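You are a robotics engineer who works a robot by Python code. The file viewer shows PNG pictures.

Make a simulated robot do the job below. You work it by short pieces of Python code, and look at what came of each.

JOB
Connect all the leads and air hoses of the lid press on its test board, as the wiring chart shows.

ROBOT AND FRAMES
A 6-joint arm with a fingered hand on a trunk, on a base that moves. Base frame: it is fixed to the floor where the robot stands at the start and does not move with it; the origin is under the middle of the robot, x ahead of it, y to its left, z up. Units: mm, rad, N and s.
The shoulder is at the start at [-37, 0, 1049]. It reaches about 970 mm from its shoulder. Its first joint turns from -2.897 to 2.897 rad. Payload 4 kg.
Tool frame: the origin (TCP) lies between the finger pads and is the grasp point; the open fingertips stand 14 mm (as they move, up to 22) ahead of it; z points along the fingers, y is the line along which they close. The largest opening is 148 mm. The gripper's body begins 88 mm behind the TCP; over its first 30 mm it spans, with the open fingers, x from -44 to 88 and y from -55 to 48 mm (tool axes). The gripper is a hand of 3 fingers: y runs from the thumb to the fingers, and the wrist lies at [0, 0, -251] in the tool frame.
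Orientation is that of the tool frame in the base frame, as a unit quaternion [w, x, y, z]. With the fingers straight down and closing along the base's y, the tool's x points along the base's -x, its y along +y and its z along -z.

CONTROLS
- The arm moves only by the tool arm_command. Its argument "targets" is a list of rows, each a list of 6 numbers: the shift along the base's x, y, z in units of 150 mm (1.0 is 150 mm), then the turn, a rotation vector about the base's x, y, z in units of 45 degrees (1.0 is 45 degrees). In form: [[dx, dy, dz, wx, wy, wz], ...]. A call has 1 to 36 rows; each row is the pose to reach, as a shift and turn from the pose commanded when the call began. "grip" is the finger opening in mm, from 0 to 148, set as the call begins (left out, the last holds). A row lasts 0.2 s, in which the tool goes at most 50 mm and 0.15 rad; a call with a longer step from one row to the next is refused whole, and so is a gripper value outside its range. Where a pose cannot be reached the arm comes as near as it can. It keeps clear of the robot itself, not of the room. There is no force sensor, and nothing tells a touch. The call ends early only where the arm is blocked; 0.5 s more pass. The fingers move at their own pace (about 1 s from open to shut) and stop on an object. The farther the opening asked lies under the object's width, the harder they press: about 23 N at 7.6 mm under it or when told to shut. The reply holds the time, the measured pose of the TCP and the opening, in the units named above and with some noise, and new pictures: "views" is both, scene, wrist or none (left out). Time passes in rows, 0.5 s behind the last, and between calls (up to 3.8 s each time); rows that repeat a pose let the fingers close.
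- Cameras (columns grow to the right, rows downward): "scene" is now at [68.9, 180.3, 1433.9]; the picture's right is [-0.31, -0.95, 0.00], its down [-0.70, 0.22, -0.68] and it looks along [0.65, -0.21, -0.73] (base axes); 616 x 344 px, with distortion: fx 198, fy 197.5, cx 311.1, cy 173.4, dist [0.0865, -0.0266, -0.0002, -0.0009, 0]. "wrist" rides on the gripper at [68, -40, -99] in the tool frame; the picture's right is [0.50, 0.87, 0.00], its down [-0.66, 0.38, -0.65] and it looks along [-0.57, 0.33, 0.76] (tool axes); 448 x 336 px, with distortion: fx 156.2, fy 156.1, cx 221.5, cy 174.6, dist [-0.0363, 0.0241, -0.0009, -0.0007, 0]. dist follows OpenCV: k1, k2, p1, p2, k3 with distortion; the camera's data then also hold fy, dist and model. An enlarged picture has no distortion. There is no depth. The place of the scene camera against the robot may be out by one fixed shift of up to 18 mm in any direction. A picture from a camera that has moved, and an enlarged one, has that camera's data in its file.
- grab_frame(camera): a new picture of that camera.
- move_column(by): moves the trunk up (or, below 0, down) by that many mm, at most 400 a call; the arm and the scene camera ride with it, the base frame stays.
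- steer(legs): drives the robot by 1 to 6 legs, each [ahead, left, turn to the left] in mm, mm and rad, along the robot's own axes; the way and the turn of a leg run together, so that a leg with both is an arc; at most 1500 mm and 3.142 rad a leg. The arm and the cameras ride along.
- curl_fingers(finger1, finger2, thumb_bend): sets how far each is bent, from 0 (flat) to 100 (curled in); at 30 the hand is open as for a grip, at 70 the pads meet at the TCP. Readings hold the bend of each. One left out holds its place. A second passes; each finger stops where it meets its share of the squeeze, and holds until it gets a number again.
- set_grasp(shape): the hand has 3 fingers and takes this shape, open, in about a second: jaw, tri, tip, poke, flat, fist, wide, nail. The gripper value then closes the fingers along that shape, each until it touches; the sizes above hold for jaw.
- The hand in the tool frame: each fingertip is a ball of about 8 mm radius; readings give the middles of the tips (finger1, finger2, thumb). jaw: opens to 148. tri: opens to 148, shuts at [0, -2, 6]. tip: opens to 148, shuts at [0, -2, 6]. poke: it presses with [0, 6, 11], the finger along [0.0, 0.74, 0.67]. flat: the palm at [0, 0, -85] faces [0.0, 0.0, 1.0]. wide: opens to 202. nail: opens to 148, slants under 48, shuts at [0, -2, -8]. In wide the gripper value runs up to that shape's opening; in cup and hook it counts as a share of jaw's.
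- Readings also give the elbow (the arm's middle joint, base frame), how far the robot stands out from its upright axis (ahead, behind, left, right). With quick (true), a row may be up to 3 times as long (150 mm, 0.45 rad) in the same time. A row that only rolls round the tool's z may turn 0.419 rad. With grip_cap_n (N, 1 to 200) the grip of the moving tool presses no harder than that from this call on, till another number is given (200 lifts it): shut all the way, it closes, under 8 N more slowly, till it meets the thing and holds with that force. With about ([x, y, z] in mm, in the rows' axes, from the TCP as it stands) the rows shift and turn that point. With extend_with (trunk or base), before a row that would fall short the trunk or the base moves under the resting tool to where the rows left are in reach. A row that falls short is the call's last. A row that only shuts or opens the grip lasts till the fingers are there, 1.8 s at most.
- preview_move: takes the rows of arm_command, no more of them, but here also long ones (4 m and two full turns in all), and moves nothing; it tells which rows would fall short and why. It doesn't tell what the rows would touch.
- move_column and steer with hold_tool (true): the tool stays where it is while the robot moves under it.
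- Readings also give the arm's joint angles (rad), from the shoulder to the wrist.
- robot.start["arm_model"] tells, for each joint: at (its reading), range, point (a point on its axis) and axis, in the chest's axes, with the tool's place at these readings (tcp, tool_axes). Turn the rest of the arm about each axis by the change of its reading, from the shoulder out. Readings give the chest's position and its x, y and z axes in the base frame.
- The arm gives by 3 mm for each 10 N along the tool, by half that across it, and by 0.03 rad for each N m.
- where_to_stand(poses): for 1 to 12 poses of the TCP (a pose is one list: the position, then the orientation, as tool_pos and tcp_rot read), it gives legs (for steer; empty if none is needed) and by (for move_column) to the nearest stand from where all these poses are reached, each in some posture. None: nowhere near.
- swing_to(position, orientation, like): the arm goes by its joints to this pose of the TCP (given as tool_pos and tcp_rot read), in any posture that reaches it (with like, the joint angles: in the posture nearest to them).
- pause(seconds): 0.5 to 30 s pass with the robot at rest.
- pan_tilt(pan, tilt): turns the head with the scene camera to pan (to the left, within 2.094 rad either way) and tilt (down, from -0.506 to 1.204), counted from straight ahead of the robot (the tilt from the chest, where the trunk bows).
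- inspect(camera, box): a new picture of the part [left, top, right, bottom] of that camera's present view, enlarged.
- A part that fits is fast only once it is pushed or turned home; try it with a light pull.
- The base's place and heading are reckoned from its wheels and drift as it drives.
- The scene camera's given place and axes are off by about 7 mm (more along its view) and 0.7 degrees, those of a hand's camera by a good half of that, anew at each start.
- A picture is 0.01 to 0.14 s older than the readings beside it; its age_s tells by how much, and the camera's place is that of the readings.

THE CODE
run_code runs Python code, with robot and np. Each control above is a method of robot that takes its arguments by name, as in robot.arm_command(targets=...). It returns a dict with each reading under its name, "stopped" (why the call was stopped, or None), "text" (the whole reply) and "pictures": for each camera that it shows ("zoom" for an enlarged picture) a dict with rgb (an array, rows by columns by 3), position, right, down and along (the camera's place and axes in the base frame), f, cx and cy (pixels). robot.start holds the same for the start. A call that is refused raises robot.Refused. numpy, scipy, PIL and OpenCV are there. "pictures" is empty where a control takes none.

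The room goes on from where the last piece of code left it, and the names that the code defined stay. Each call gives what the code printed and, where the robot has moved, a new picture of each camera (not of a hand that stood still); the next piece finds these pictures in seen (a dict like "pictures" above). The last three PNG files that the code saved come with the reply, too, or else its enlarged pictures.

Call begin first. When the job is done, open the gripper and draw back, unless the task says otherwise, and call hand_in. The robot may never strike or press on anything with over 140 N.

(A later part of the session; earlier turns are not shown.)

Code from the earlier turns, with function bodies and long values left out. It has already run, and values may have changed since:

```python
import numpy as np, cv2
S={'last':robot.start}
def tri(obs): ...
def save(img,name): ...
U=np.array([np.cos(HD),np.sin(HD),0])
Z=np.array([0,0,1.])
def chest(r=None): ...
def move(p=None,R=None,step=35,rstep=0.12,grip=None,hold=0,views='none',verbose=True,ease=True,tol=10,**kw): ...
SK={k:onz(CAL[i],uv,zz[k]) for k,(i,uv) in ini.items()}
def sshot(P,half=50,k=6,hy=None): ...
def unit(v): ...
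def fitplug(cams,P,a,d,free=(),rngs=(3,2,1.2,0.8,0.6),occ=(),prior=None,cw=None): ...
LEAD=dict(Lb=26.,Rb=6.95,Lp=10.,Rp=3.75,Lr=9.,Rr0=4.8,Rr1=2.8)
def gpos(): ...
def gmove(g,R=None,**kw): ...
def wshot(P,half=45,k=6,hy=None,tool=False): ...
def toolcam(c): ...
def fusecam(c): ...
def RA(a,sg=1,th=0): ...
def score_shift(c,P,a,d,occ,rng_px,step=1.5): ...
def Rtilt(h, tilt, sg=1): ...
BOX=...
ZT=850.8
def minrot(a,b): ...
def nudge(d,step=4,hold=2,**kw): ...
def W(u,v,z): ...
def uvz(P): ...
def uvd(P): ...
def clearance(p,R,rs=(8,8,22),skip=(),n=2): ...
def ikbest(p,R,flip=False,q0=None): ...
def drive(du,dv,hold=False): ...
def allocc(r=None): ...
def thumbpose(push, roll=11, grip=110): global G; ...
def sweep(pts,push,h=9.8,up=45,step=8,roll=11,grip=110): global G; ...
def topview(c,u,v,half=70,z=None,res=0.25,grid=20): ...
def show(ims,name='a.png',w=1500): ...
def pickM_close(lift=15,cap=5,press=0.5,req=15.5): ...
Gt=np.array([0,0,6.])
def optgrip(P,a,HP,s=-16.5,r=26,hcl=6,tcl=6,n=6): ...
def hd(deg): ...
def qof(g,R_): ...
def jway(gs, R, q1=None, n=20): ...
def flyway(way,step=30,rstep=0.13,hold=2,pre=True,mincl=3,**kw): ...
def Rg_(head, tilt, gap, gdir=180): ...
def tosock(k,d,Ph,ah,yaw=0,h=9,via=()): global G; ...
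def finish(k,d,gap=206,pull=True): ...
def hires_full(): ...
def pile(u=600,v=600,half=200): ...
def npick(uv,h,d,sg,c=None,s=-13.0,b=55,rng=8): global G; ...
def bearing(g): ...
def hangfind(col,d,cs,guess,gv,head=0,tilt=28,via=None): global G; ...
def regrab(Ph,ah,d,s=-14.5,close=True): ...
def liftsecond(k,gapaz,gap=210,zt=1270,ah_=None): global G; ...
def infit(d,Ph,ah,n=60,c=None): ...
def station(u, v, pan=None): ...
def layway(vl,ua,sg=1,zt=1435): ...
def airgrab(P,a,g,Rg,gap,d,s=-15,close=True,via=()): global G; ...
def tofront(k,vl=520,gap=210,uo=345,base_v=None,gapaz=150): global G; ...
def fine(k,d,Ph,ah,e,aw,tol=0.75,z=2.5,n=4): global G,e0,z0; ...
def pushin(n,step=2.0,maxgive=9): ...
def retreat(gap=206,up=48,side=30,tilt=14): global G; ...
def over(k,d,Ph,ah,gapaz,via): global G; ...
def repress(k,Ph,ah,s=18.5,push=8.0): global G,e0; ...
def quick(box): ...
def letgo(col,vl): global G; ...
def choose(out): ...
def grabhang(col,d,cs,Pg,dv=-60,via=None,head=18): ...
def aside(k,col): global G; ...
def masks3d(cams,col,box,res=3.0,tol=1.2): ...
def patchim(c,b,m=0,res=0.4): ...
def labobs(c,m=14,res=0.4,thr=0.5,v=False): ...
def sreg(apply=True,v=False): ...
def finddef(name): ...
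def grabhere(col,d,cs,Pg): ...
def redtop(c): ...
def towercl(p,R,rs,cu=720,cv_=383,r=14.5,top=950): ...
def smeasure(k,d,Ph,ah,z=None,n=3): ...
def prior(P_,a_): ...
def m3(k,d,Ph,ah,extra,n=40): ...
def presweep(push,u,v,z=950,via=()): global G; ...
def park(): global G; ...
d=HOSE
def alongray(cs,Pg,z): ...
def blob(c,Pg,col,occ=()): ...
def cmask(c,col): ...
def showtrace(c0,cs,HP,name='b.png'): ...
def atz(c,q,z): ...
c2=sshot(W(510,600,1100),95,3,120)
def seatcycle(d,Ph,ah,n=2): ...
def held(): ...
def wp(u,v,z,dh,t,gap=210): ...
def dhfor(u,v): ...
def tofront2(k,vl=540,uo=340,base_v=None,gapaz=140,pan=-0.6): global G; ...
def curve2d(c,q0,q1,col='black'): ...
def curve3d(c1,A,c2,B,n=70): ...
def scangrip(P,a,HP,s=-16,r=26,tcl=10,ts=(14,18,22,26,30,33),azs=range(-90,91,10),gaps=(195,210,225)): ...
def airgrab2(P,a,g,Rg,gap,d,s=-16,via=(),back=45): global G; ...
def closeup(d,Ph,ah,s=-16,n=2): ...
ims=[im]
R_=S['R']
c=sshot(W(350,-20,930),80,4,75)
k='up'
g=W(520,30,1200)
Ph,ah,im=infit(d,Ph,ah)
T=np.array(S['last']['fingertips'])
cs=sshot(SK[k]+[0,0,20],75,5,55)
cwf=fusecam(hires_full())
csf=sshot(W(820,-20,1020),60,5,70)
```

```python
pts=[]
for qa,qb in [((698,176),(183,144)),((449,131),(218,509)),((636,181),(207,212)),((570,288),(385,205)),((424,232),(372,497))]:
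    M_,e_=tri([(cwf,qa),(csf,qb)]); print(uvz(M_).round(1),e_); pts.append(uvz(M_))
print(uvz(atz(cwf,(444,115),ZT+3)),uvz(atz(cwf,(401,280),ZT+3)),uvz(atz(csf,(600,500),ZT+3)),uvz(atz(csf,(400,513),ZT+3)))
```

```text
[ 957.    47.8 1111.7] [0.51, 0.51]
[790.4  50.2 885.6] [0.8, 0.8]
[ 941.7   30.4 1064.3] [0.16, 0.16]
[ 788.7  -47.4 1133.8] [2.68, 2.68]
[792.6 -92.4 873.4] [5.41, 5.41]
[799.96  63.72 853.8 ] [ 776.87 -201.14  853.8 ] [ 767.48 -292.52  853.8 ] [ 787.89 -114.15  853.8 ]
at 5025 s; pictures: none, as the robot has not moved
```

```python
for cc,q in [(csf,(183,144)),(cwf,(698,176))]:
    M_,e_=tri([(cc,q),(c2,(398,105))]); print(uvz(M_).round(1),e_)
print(uvz(c2['position']))
```

```text
[ 948.9   49.6 1115.3] [0.23, 0.23]
[ 949.2   49.  1114.5] [0.42, 0.42]
[  60.66  910.17 1430.8 ]
at 5025 s; pictures: none, as the robot has not moved
```

```python
BOX['chart']=(770.,990.,-365.,68.,900.,850.); BOX['chart2']=(795.,990.,-365.,62.,960.,850.); BOX['chart3']=(830.,990.,-365.,58.,1020.,850.); BOX['chart4']=(865.,990.,-365.,55.,1125.,850.)
over(k,d,Ph,ah,190,[W(620,35,1130),W(690,39,1040)]); held()
Ph,ah,e,aw,im=tosock(k,d,Ph,ah,yaw=0); save(im,'a.png')
```

```text
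way margin 0.37 j2min -0.31 (74.0, 'chart3', 'f1') q [0.04 0.67 0.   0.82 0.03 1.64 0.84] | every row is in reach 
at [702.55  38.8  991.7 ] err [ 0.7  -1.9  -1.43] grip 10.2 q [0.04 0.68 0.   0.81 0.03 1.64 0.83]
seat clearance [(4.9, 'press', 'f1'), (20.2, 'disc', 'f2'), (27.0, 'prod', 'f2')]
TIP [3.57 1.09 9.79] axis [-0.03  0.04 -1.  ] [(42, 33), (36, 24)] sc [7.8, 7.8, 7.7, 7.3] alt tips [[3.7, 1.1, 9.7], [3.2, 1.3, 9.9]] s -15.1
at 5038 s; pictures: scene, wrist, a.png
```

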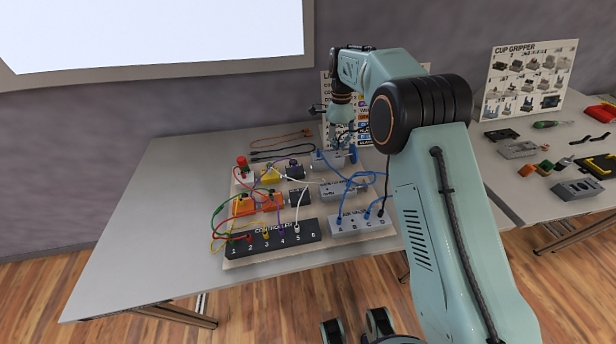

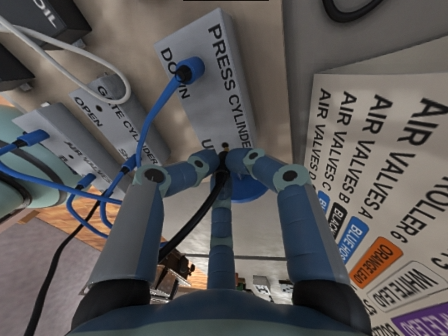

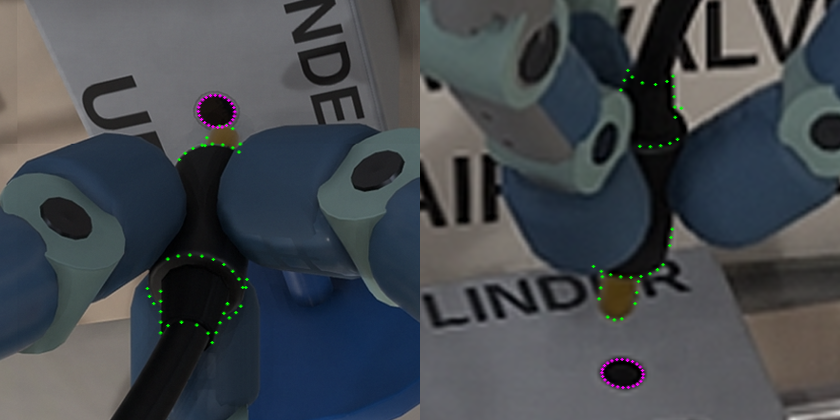

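```python
Ph,ah,e,aw,im=fine(k,d,Ph,ah,e,aw,z=2.5,n=4); save(im,'a.png')
if np.hypot(*e[:2])<0.9: ok=pushin(15,2.0,7.5)
```

```text
tip [-0.2  0.1  2.2] axis [-0.02 -0.  ] | 
depth/give -0.8/0.6 1.1/0.7 3.5/0.3 6.4/-0.6 6.8/1.0 7.6/2.2 8.0/3.8 8.7/5.1 9.8/6.0 13.4/4.4 14.4/5.4 14.7/7.1 15.5/8.3 side [ 0.8 -0.3] [[11.3, 5.6, 4.0], [-10.7, 5.6, 4.0], [0.0, -9.7, 5.1]]
at 5069 s; pictures: scene, wrist, a.png
```

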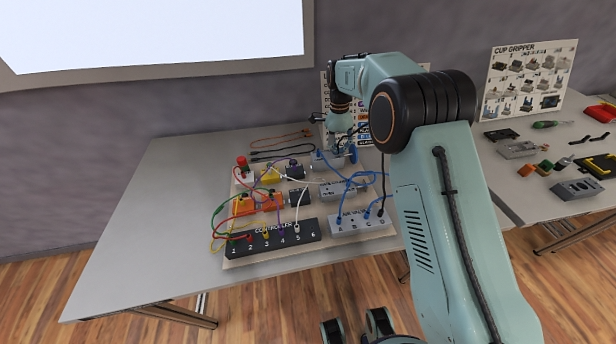

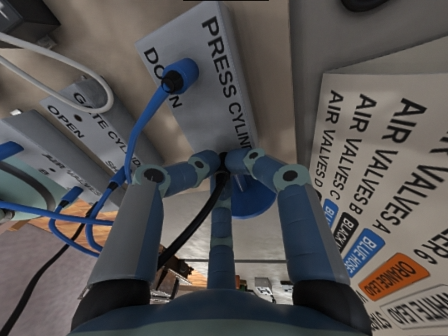

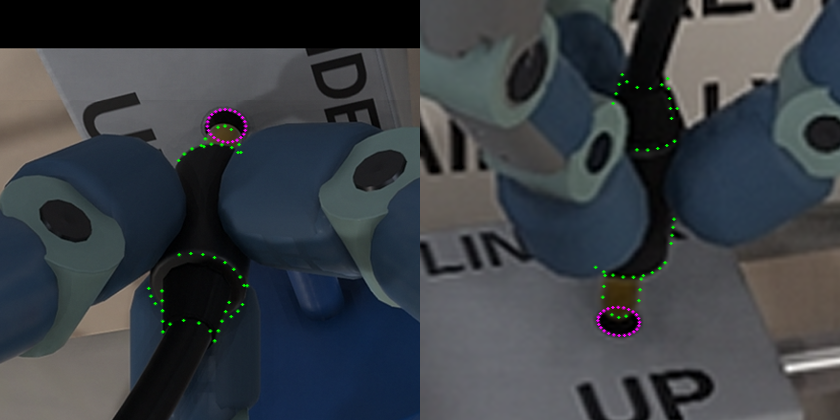

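```python
repress(k,Ph,ah,s=18.5,push=6)
im=finish(k,d,gap=210); save(im,'a.png')
c=sshot(W(570,0,930),85,4,70); save(c['rgb'],'b.png')
```

```text
repress [[10.5, 6.8, 4.5], [-10.3, 5.7, 4.8], [0.3, -12.1, 5.3]] 0.1/1.9 0.5/3.5 1.0/5.0 1.3/6.7
relaxed 0.8 pulled 1.2 pressed -0.3 [[11.3, 5.1, 5.3], [-9.5, 4.8, 5.7], [-0.2, -11.4, 4.8]]
way margin 0.76 j2min 0.51 (0.4, 'Pup', 'f1') q [0.03 0.51 0.   1.2  0.   1.24 0.85] | 
way margin 0.52 j2min 0.55 (51.6, 'Pup', 'f2') q [0.02 0.6  0.   0.88 0.   1.49 0.86] | 
seat up shoulder over top -0.2 [(75, 45)] []
at 5093 s; pictures: scene, wrist, a.png, b.png
```

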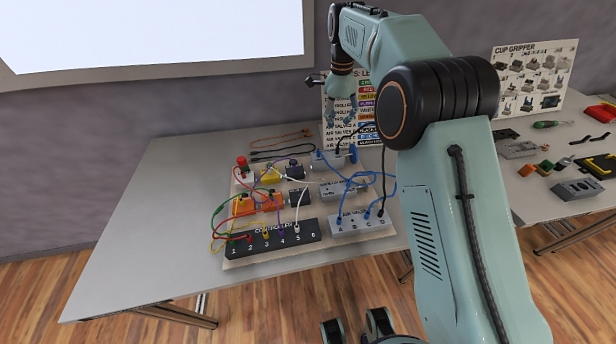

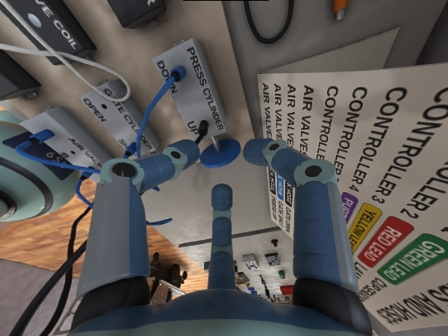

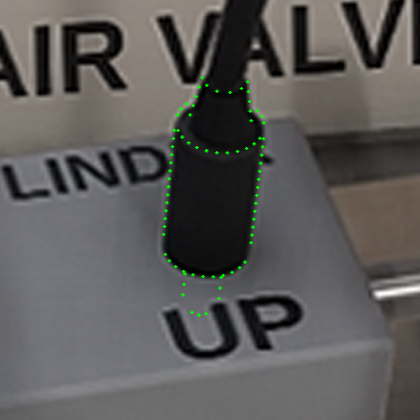

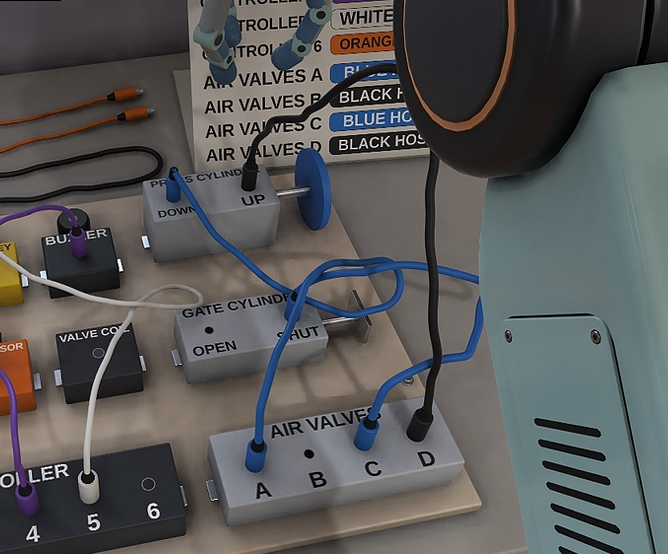

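```python
G=Gt.copy(); g=W(620,260,1200)
flyway(jway([W(720,130,1080),g],Rg_(10,35,210,170)),step=30,hold=0,verbose=False)
station(65,285,-0.3)
station(188,285,-0.2)
c=sshot(W(850,330,ZT),100,4,55); save(topview(c,850,380,300,res=0.75,grid=50),'a.png'); save(c['rgb'],'b.png')
```

```text
way margin 0.54 j2min -0.05 (69.5, 'chart3', 'f1') q [-0.52 -0.05  0.    1.61 -0.35  0.87  1.68] | every row is in reach 
sreg 11 [0.46 3.29] rot 0.9 res [0.2 0.3 0.2 0.2 0.1 0.1 0.1 0.1 0.3 0.3 0.5]
chest [  65.4   279.03 1058.8 ]
sreg 11 [ 2.54 -0.76] rot -1.5 res [ 0.3  0.   0.1  0.1  0.2 10.7  0.2  0.2  0.1  0.1  0.4]
chest [ 185.22  284.69 1058.2 ]
at 5105 s; pictures: scene, wrist, a.png, b.png
```

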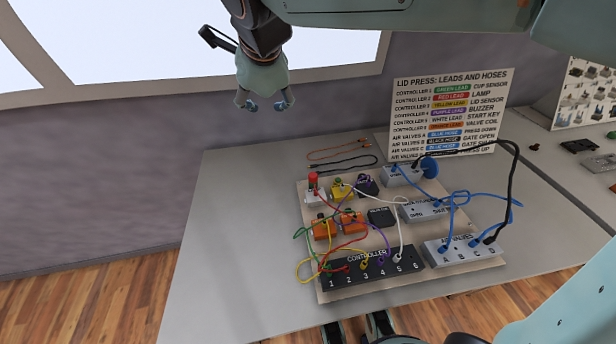

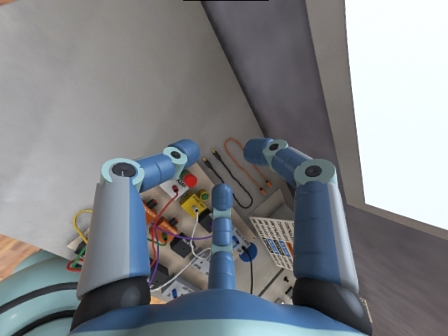

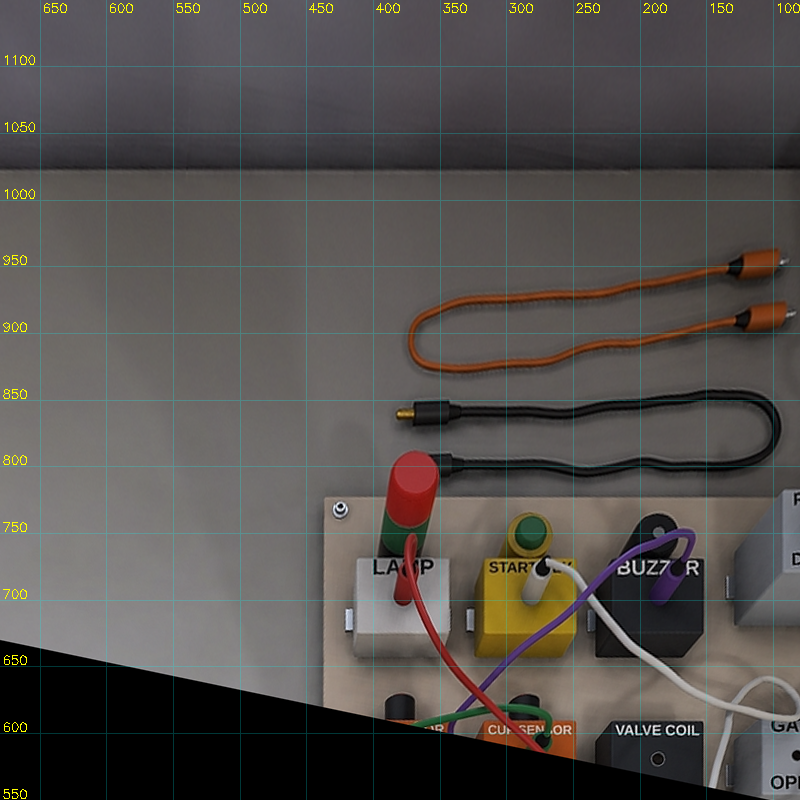

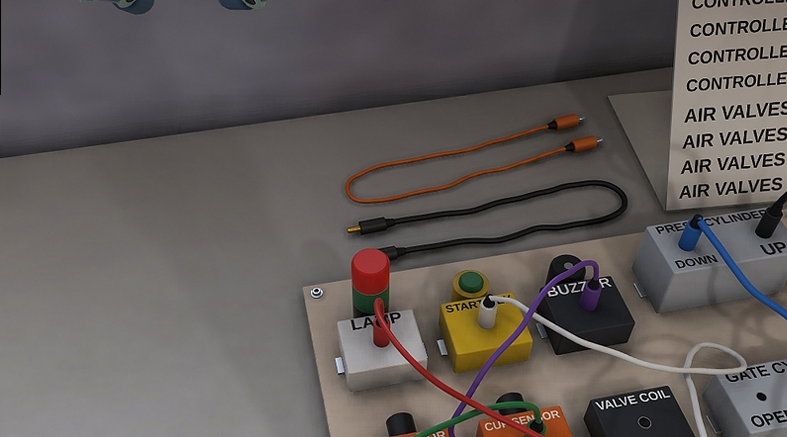

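```python
BOX['wall']=(1020.,1200.,-1000.,2000.,3000.,0.)
pts=[(898,345),(895,420),(865,510),(800,590),(690,655),(560,675),(445,670)]
R_,g_=thumbpose(hd(118),11,110)
for p in pts:
    q_,e_,m_=ikbest(W(p[0],p[1],ZT+9.8)-R_@g_,R_); print(p,q_.round(2),round(e_,4),round(m_,2),clearance(W(p[0],p[1],ZT+9.8)-R_@g_,R_,(63,63,63),skip=('table','apron','legL'),n=1))
print(ikbest(W(898,345,ZT+85)-R_@g_,R_))
```

```text
(898, 345) [-0.11  0.87  0.    0.87  0.16  1.3  -2.  ] 0.0 0.59 [(50.4, 'board', 'f1')]
(895, 420) [-0.22  0.91  0.    0.79  0.15  1.32 -1.88] 0.0 0.51 [(59.5, 'board', 'f1')]
(865, 510) [-0.37  0.9   0.    0.82  0.13  1.27 -1.74] 0.0 0.54 [(85.8, 'tower', 'cam')]
(800, 590) [-0.52  0.81  0.    1.03  0.11  1.14 -1.6 ] 0.0 0.75 [(140.9, 'board', 'cam')]
(690, 655) [-0.71  0.67  0.    1.35  0.09  0.95 -1.42] 0.0 1.06 [(192.9, 'board', 'cam')]
(560, 675) [-0.9   0.51  0.    1.71  0.06  0.74 -1.22] 0.0 0.86 [(209.9, 'ctrl', 'cam')]
(445, 670) [-1.09  0.4   0.    1.97  0.    0.58 -0.99] 0.0 0.59 [(205.6, 'ctrl', 'cam')]
(array([-0.11,  0.82,  0.  ,  0.76,  0.16,  1.46, -1.97]), np.float64(1.5166496363706357e-15), np.float64(0.48103482745903237))
at 5107 s; pictures: scene, wrist
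```

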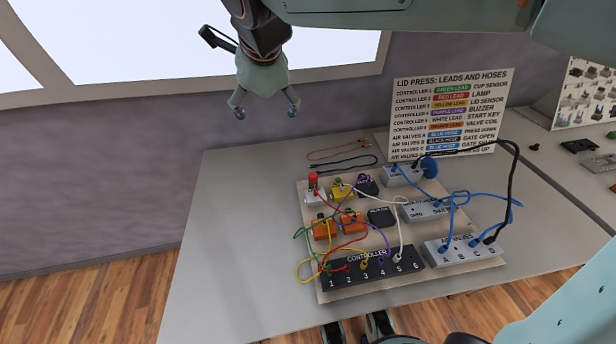

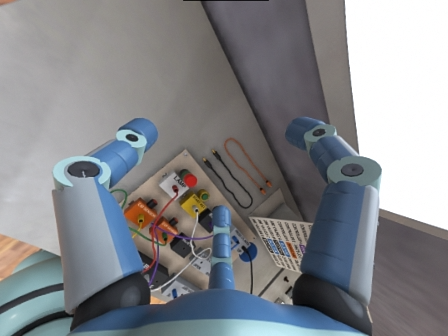

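```python
presweep(hd(118),860,420,945,via=[W(790,420,1080)])
sweep(pts,hd(118),step=12)
G=np.zeros(3); gmove(W(600,640,1020),step=30,hold=0,verbose=False); move(grip=37,hold=0,verbose=False)
G=Gt.copy(); flyway(jway([W(680,500,1150),W(720,250,1200)],Rg_(0,35,210,170)),step=35,hold=1,verbose=False)
c=pile(620,600,220); save(c['rgb'],'b.png')
```

```text
way margin 0.56 j2min -0.04 (55.2, 'tower', 'f1') q [-0.15  0.79  0.    0.84  0.16  1.4  -1.95] | every row is in reach 
cl (3.9, 'legL', 'f3')
 down [ 0.76 -0.41 -1.5 ]
 end [-0.49 -0.42 -1.2 ]
way margin 0.76 j2min -0.25 (158.2, 'table', 'f3') q [ 0.12 -0.25  0.    1.8   0.12  0.8   1.06] | every row is in reach
at 5149 s; pictures: scene, wrist, a.png, b.png
```

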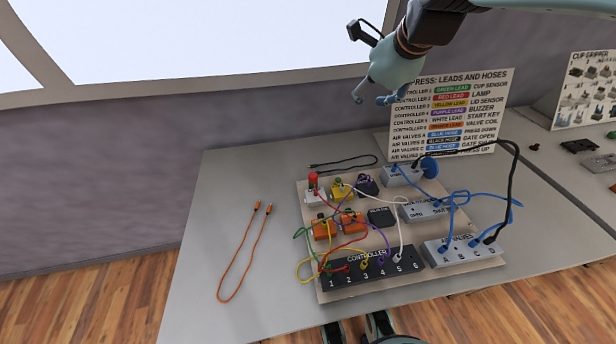

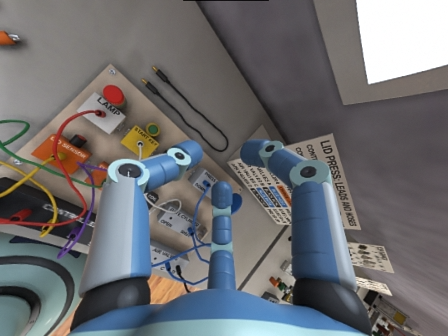

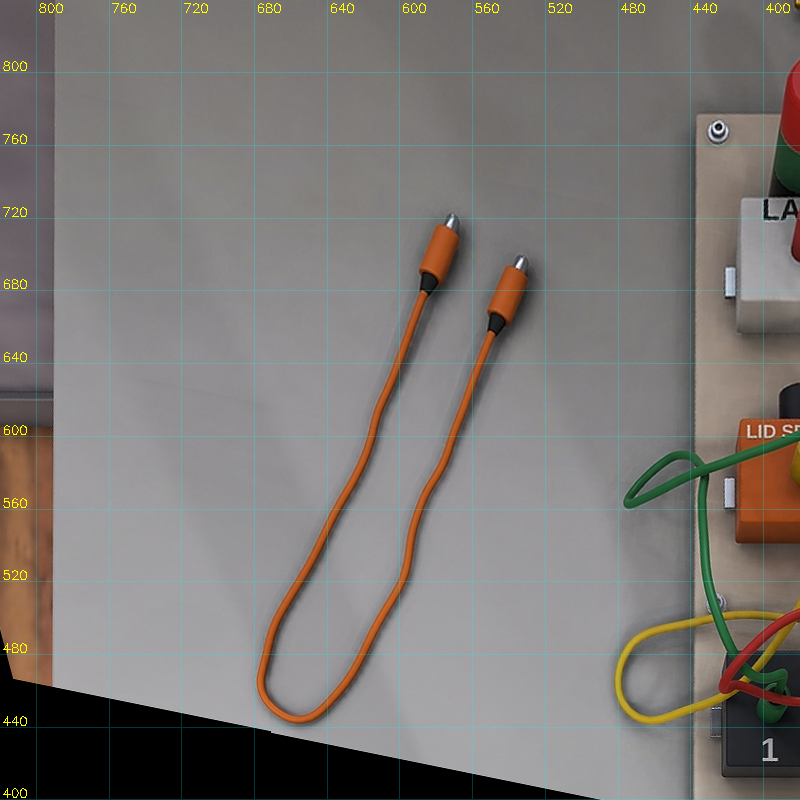

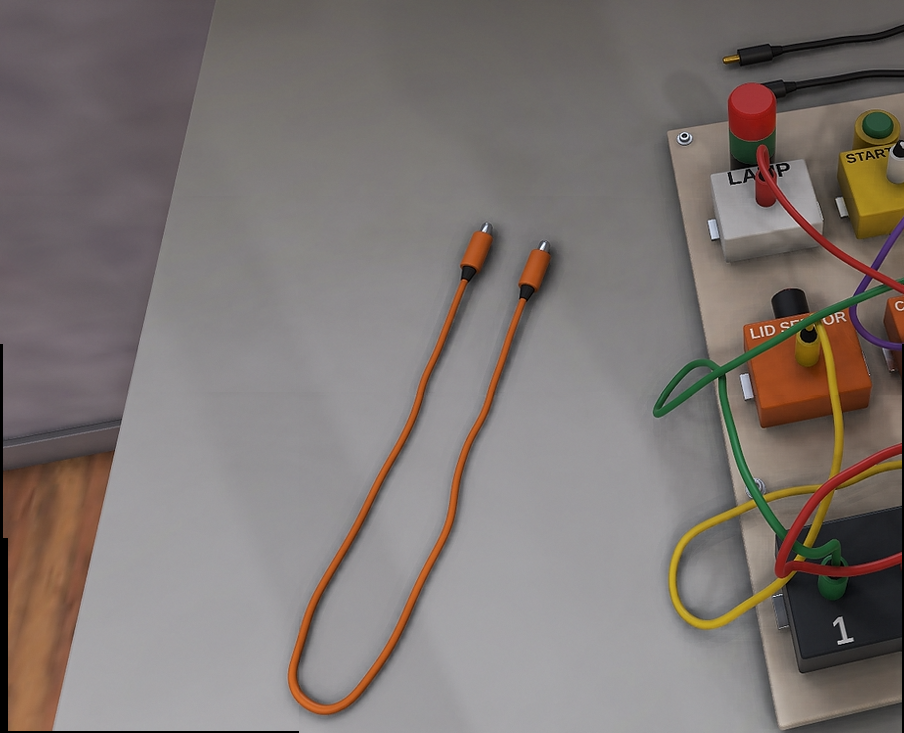

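```python
d=LEAD
station(25,750,-0.75)
def park():
    global G
    G=Gt.copy(); sh=uvz(chest()[0]); g=W(sh[0]+430,sh[1]-370,1130 if sh[1]>600 else 1230); g0=np.r_[gpos()[:2],max(gpos()[2],1060 if sh[1]>600 else 1180)]; c0=(chest()[0]+30*chest()[1][:,0])*[1,1,0]; pts=[g0]
    for t in (0.25,0.5,0.75):
        x=g0*(1-t)+g*t; r_=np.linalg.norm((x-c0)[:2]); 
        if r_<500 and x[2]>1000: x[:2]=c0[:2]+(x-c0)[:2]*min(500/r_,1+t*2)
        pts.append(x)
    flyway(jway(pts+[g],Rg_(-40,25,206)),step=40,hold=2,pre=False,verbose=False)
park(); sreg()
c=pile(620,620,220)
im=npick((686,537),-21,d,1,c,s=-13.3); save(im,'b.png')
```

```text
sreg 10 [-5.64 10.74] rot 2.0 res [0.  0.3 0.3 0.1 0.2 0.1 0.  0.1 0.  0.1]
chest [  30.23  745.92 1057.4 ]
way margin 0.74 j2min -0.25 (179.8, 'Pc2', 'f2') q [0.84 0.02 0.   1.69 0.24 0.89 0.88] | 
sreg 10 [ 0.07 -0.11] rot 0.0 res [0.1 0.3 0.3 0.  0.2 0.1 0.1 0.  0.  0.2]
plug [688.8  536.03 857.55] [ 0.92 -0.39  0.  ] [(75, 53)] score 7.8
way margin 0.77 j2min 0.02 (60.0, 'table', 'f1') q [0.32 0.71 0.   1.05 0.06 1.21 1.62] | every row is in reach 
preset [[12.0, 6.7, -8.2], [-11.5, 6.1, -8.6], [-0.3, -25.4, -1.3]]
plug [690.5  532.62 857.65] [ 0.92 -0.39  0.  ] [(81, 66)] score 7.9
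hover corr [-0.2  -1.23  0.  ] zerr -0.9 clear [(20.8, 'apron', 'f1'), (50.2, 'board', 'f1')]
at 5172 s; pictures: scene, wrist, a.png, b.png
```

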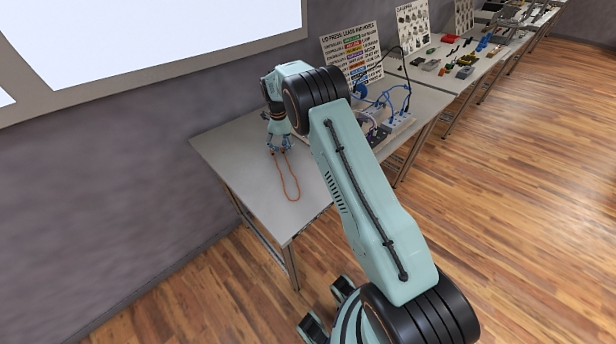

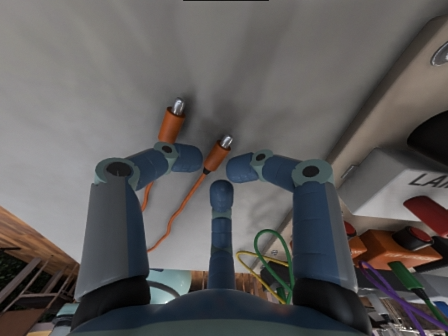

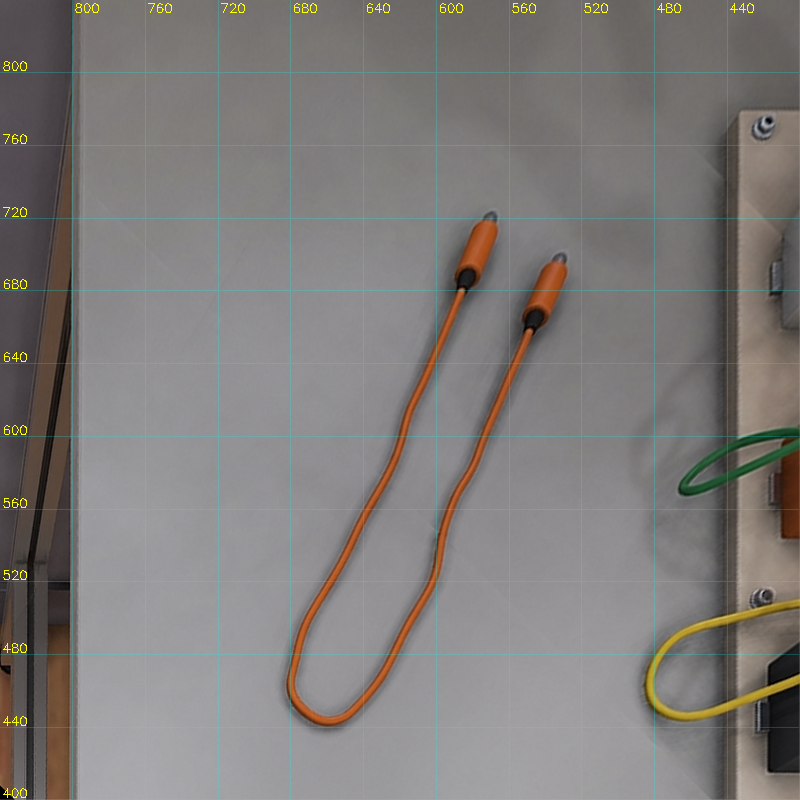

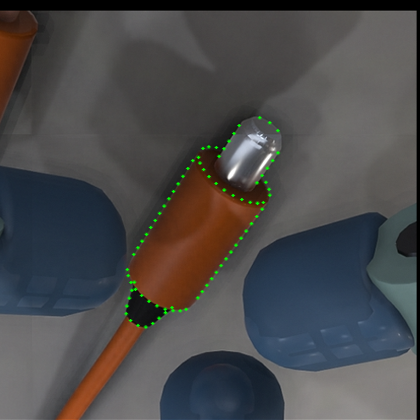

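```python
Ph,ah,im,c=pickM_close(); G=Ph-13*ah; save(im,'a.png')
```

```text
down [[12.0, 6.7, -8.2], [-11.5, 6.1, -8.6], [0.2, -27.4, -6.4]] [ 0.02 -2.57 -0.5 ]
stage1 [[12.8, 8.9, -8.4], [-13.4, 9.1, -7.9], [0.3, -17.0, -7.8]] 16.5
shut [[10.2, 8.0, -9.1], [-12.8, 8.5, -9.4], [0.3, -17.0, -7.8]] [ 0.9  -2.44  1.2 ] tip h [9.2 9.6 8.1]
up [[10.2, 8.0, -9.1], [-10.6, 8.0, -9.8], [0.3, -17.0, -7.8]]
P [10.9 -3.8 -2.8] a [ 1.   -0.01  0.02] th 1 s [ -0.9 -21.7 -10.5] perp [-6.3 -6.6 -4.8] D [13.3 13.3 14.2] in [13.3 -5.6  5.7] [(41, 37)] sc 6.2
at 5178 s; pictures: scene, wrist, a.png
```

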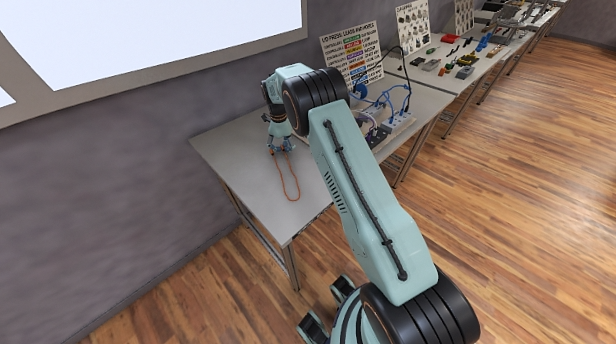

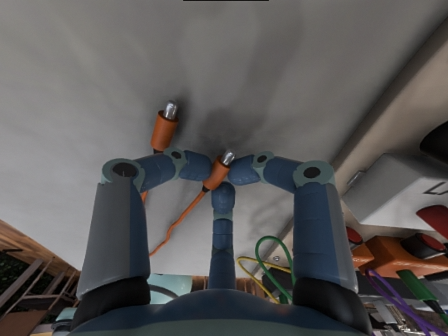

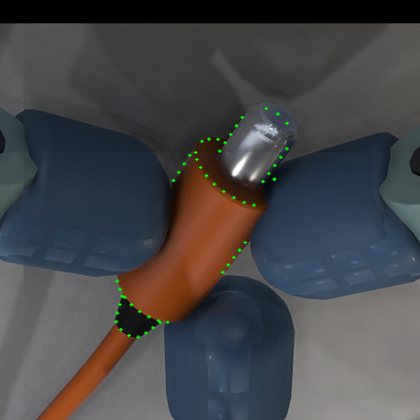

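```python
def prior_free(d,Ph,ah):
    c=wshot(Ph-12*ah,42,6,40,tool=True); ct=toolcam(c); occ=allocc(); vr=unit(Ph-ct['position'])
    for t in (-9,-6,-3,0,3):
        P0=Ph+t*vr; P_,a_,_,info=fitplug([ct],P0,ah,d,occ=occ,prior=lambda P_,a_:[((P_-P0)@vr)*3],rngs=(2,1.5,1,0.7)); print(t,P_.round(1),a_.round(2),info,round(float(score_shift(ct,P_,a_,d,occ,0)[0]),1))
prior_free(d,Ph,ah)
```

```text
-9 [15.9 -6.2 -9.9] [ 1.   -0.03 -0.07] [(43, 33)] 5.2
-6 [14.2 -5.4 -7.5] [ 1.   -0.02 -0.04] [(42, 33)] 5.8
-3 [12.5 -4.6 -5.2] [ 1.   -0.02 -0.01] [(43, 38)] 6.0
0 [10.9 -3.8 -2.8] [ 1.   -0.01  0.02] [(41, 37)] 6.1
3 [ 9.2 -3.  -0.5] [ 1.   -0.    0.04] [(43, 37)] 5.8
at 5178 s; pictures: 7991_zoom.png, 7992_zoom.png, 7993_zoom.png
```

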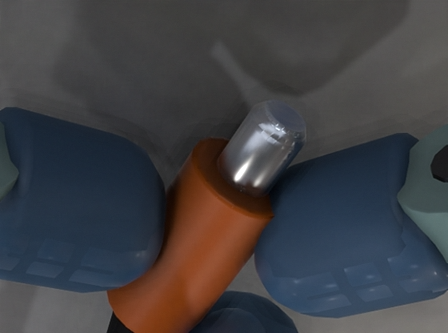

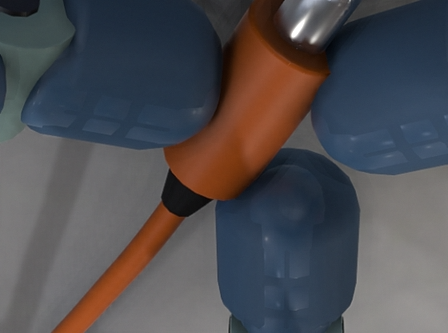

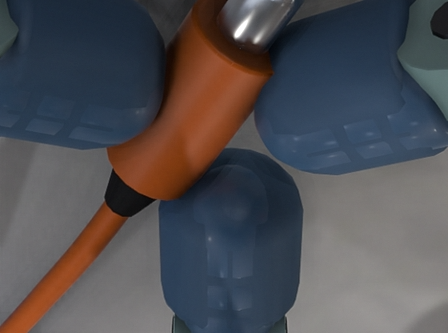

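```python
G=np.array([-0.5,-4.5,-5.5])
way=[(W(650,555,960),Rtilt(hd(-15),-25,1)),(W(595,585,1100),Rtilt(hd(-2),-55,1)),(W(550,600,1270),Rtilt(hd(15),-75,1)),(W(525,600,1440),Rtilt(hd(25),-85,1))]
r=flyway(way,hold=1,step=33); held()
drive(-72,0); held()
vl=525; way=layway(vl,650); way[-1]=(W(650,vl,ZT+9.5),RA(U,1))
r=flyway(way,step=33,mincl=1); held(); nudge(-7*U); print(S['last']['fingertips'])
cs,Pg,ims=letgo('orange',vl); save(ims[0],'a.png'); save(ims[1],'b.png')
```

```text
way margin 0.43 j2min -0.24 (42.5, 'table', 'f2') q [ 0.96 -0.2   0.    1.67  1.63  1.41  0.01] | every row is in reach 
at [ 525.  600. 1440.] err [-1.3  -3.46 -1.82] grip 15.4 q [ 0.97 -0.2   0.    1.68  1.63  1.41  0.01]
None ['robot x, y, heading: [196.0, 718.3, -0.24]']
chest [ -41.62  747.39 1058.6 ] tool [ 457.3  599.3 1438.9]
way margin 0.12 j2min -0.19 (4.3, 'table', 'f1') q [0.32 0.99 0.   0.7  0.06 1.28 1.22] | every row is in reach 
at [650.  525.  860.3] err [0.81 0.46 0.8 ] grip 15.0 q [0.32 0.99 0.   0.7  0.06 1.28 1.22]
[[9.9, 7.2, -8.5], [-9.7, 7.8, -9.4], [0.3, -17.0, -7.8]]
way margin 0.70 j2min 0.60 (82.3, 'table', 'f1') q [0.38 0.6  0.   1.09 0.07 1.28 1.16] | 
way margin 0.70 j2min 0.02 (121.3, 'Plid', 'f2') q [0.85 0.02 0.   1.69 0.24 0.88 0.88] | 
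(array([318.5 , 353.29]), np.float64(5.725288386421472)) [355.   506.87 561.46]
at 5208 s; pictures: scene, wrist, a.png, b.png
```

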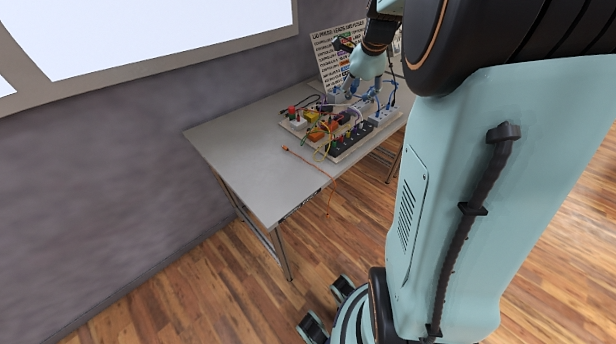

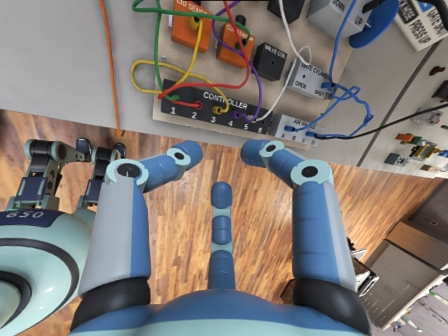

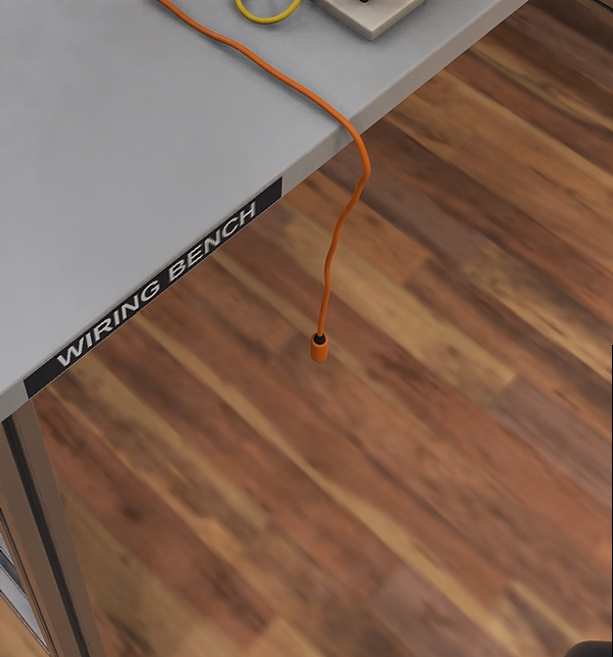

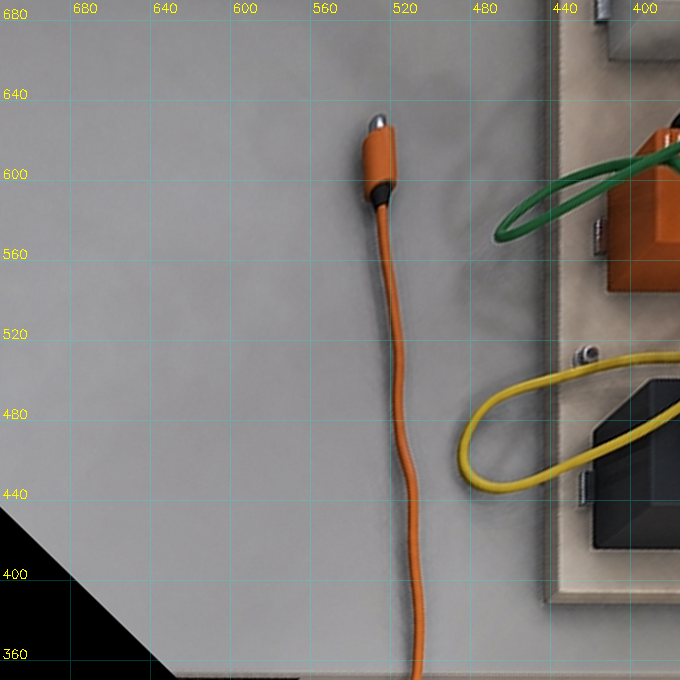

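```python
u_,v_,z_=uvz(Pg)
P,a,HP,im,c0=hangfind('orange',d,cs,Pg,W(283,v_-60,z_+85),head=18,via=[W(290,430,1000),W(272,450,820)]); save(im,'a.png'); showtrace(c0,cs,HP)
show([cmask(c0,'orange')[...,None].repeat(3,2)*255,cmask(cs,'orange')[...,None].repeat(3,2)*255],'c.png')
```

```text
way margin 0.31 j2min 0.02 (43.0, 'table', 'f3') q [1.   0.93 0.   2.11 1.75 0.63 1.2 ] | every row is in reach 
rough [357.81 504.71 558.7 ] [1.88, 1.88] [6.5, 5.9]
blobs [6.8, 5.9] [357.71 504.61 558.13] [1.58, 1.58]
air [358.12 502.85 551.22] [-0.01 -0.04 -1.  ] pitch 88 [0.18, 0.18] [(78, 65), (70, 47)]
[358. 504. 601.] 3.3 | [359. 503. 615.] 3.0 | [358. 503. 629.] 2.7 | [358. 502. 643.] 2.8 | [357. 502. 657.] 2.8 | [359. 502. 671.] 2.7 | [359. 502. 685.] 3.0 | [358. 503. 699.] 2.8 | [356. 503. 713.] 3.0 | [354. 503. 727.] 3.0 | [351. 506. 740.] -4.2 | [349. 504. 754.] -4.1 | [346. 504. 767.] -4.5 | [342. 504. 781.] -4.2 | [339. 504. 795.] -4.2 | [337. 504. 808.] -4.5 |
at 5214 s; pictures: scene, wrist, a.png, b.png, c.png
```

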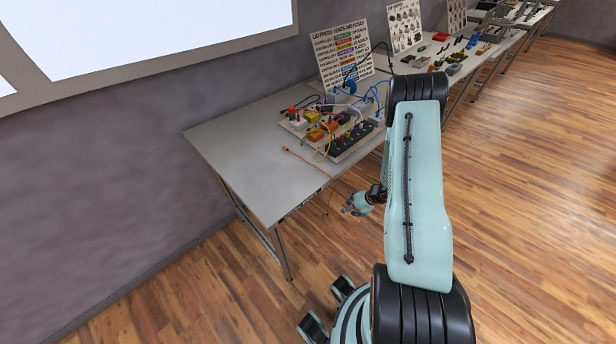

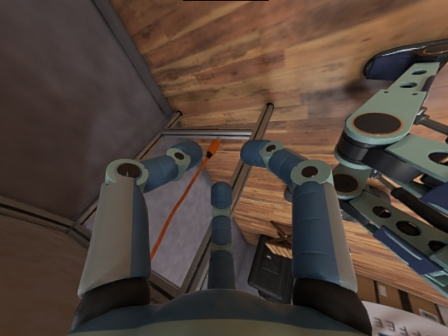

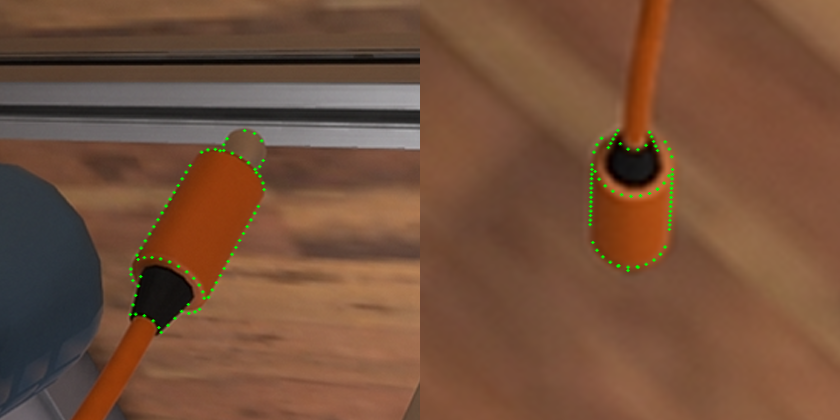

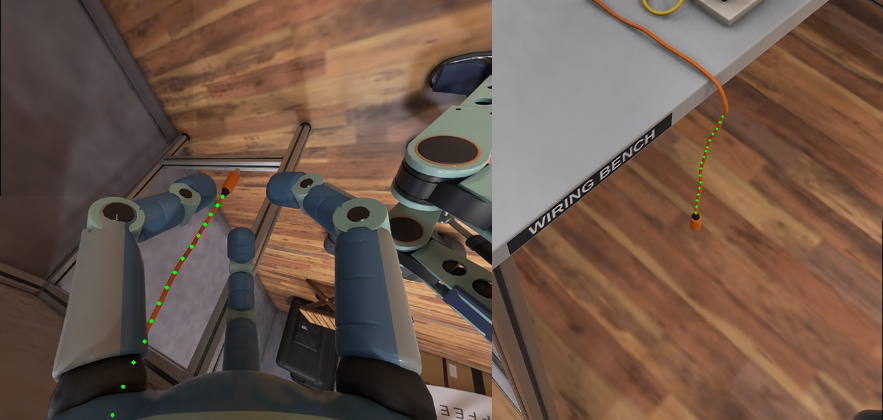

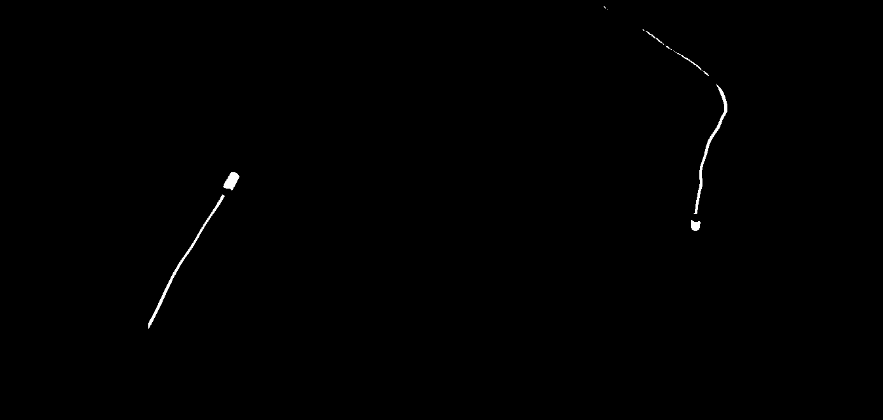

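```python
g,out=optgrip(P,a,HP,s=-16,hcl=12,tcl=8,n=8); x=choose(out); print('take',x[:6])
Ph,ah,im,ok=airgrab2(P,a,g,x[-1],x[5]%360,d); ims=[im]; print(ok)
if ok: Ph,ah,i2=closeup(d,Ph,ah,n=3); ims+=i2
show(ims)
```

```text
take (26, np.int64(0), -120, 12.4, (46.1, 'legL', 'f2'), -143)
way margin 0.28 j2min 0.94 (56.8, 'legL', 'f2') q [0.7  1.15 0.   2.12 2.58 0.73 0.86] | every row is in reach 
one [ 4.6  5.5 20.6] [0.41 0.21 0.89] th 62 at tips: s -16.5 [-2.2  2.1] [(74, 64)] sc 7.0
one [ 6.4  3.4 21.9] [0.42 0.21 0.88] th 62 at tips: s -17.9 [-1.1 -0.4] [(75, 67)] sc 7.7
True
[[9.4, 6.2, 3.7], [-9.7, 5.6, 4.4], [-0.2, -11.9, 5.2]]
in hand [ 3.4  1.2 18.4] [0.26 0.16 0.95] th 72 s [-11.7 -16.1 -15.6] [(26, 22)] [2.7, 2.2, 2.0, 0.8] [[9.4, 6.2, 3.7], [-9.7, 5.6, 4.4], [-0.2, -11.9, 5.2]]
in hand [ 1.   1.8 22.1] [0.2  0.08 0.98] th 78 s [-14.7 -19.  -18.3] [(24, 19)] [4.5, 4.0, 2.8, 2.5] [[10.3, 6.3, 4.8], [-10.0, 5.6, 4.6], [-0.1, -11.3, 4.7]]
in hand [ 1.3  0.5 19.8] [0.09 0.09 0.99] th 83 s [-14.4 -15.5 -15.3] [(33, 30)] [4.2, 3.2, 3.1, 2.8] [[10.9, 6.3, 3.9], [-9.7, 5.7, 4.7], [0.0, -11.1, 5.5]]
[6.84 5.48 5.09]
at 5230 s; pictures: scene, wrist, a.png
```

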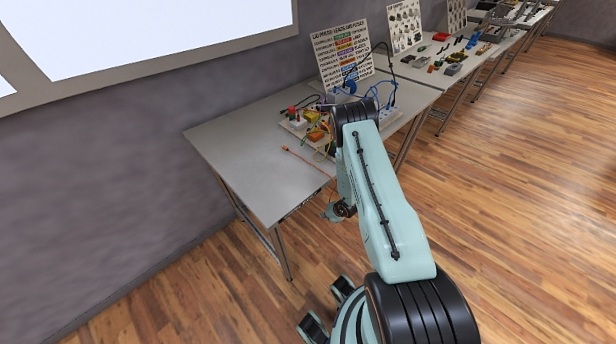

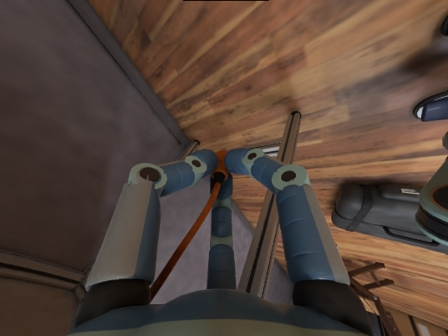

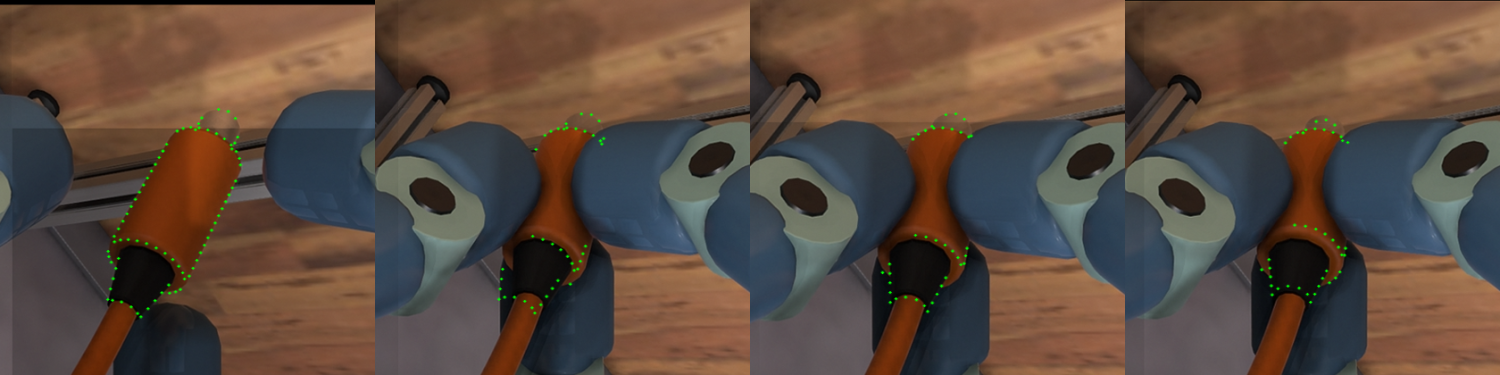

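```python
def lift1():
    global G
    G=Gt.copy(); R_=S['R']; u_,v_,z_=uvz(gpos())
    flyway([(W(min(u_,330),v_-10,z_+30),R_),(W(300,v_-15,z_+160),R_)],step=24,hold=0,verbose=False); held()
    b0=bearing(W(310,v_-10,0))
    flyway(jway([W(295,v_-15,880),W(340,v_-5,1050)],Rg_(b0,17,210,95)),step=28,hold=1,verbose=False); held()
    c=sshot(W(450,540,930),70,4,70); save(c['rgb'],'b.png'); return c
c=lift1()
```

```text
way margin 0.16 j2min 0.62 (55.0, 'table', 'f3') q [0.84 0.62 0.   2.4  2.21 0.55 1.14] | every row is in reach 
way margin 0.15 j2min -0.16 (38.6, 'table', 'f3') q [ 0.67 -0.16  0.    2.08  0.15  0.78  2.44] | every row is in reach
at 5238 s; pictures: scene, wrist, b.png
```

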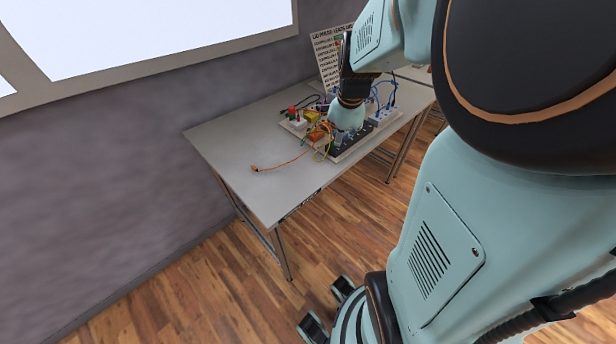

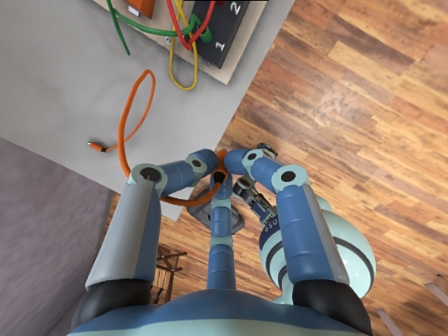

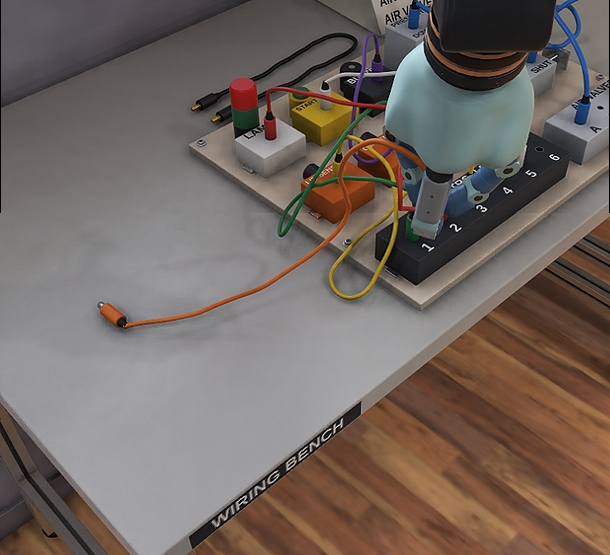

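```python
k='c6'; G=Gt.copy()
g1=W(540,650,1425)
flyway(jway([W(440,570,1240),g1],Rg_(bearing(g1)+30,70,210)),step=28,hold=2,verbose=False); held()
flyway([wp(440,560,1432,dhfor(440,560),78)],step=24,hold=0,verbose=False); held()
tofront2(k,vl=520,base_v=450,gapaz=150)
sreg()
Ph,ah,im=infit(d,Ph,ah); save(im,'a.png')
cs=sshot(SK[k]+[0,0,50],65,6,55); save(cs['rgb'],'b.png')
```

```text
way margin 0.50 j2min -0.25 (168.0, 'Pc1', 'f3') q [ 0.63 -0.16  0.    1.44  1.19  1.07 -0.14] | every row is in reach 
way margin 0.40 j2min -0.16 (482.5, 'Pc1', 'f2') q [ 1.1  -0.08  0.    1.5   1.52  1.61 -0.46] | every row is in reach 
way margin 0.12 j2min -0.10 (482.8, 'Pc1', 'f2') q [ 1.41 -0.09  0.    1.59  1.58  1.89 -0.53] | every row is in reach 
sreg 13 [-1.79 -4.06] rot 0.7 res [0.2 0.3 0.1 0.1 0.2 0.1 0.2 0.2 0.1 0.2 0.3 0.3 0.4]
chest [ -46.02  450.14 1059.1 ]
way margin 0.14 j2min -0.20 (56.2, 'Pc5', 'f3') q [0.59 0.23 0.   1.73 0.12 1.04 0.91] | every row is in reach 
at [400.   187.97 985.  ] err [-2.05 -1.51 -0.3 ] grip 12.5 q [0.6  0.23 0.   1.73 0.12 1.04 0.9 ]
sreg 12 [-0.12  0.06] rot 0.1 res [0.2 0.2 0.  0.1 0.2 0.2 0.2 0.1 0.2 0.2 0.3 0.4]
in hand [-0.3  0.3 21.8] [0.06 0.03 1.  ] th 86 s [-17.  -17.5 -16.6] [(39, 28)] [4.9, 4.8, 4.3, 4.2] [[9.9, 6.1, 3.9], [-9.7, 5.7, 4.7], [-0.4, -12.0, 5.5]]
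at 5269 s; pictures: scene, wrist, a.png, b.png
```

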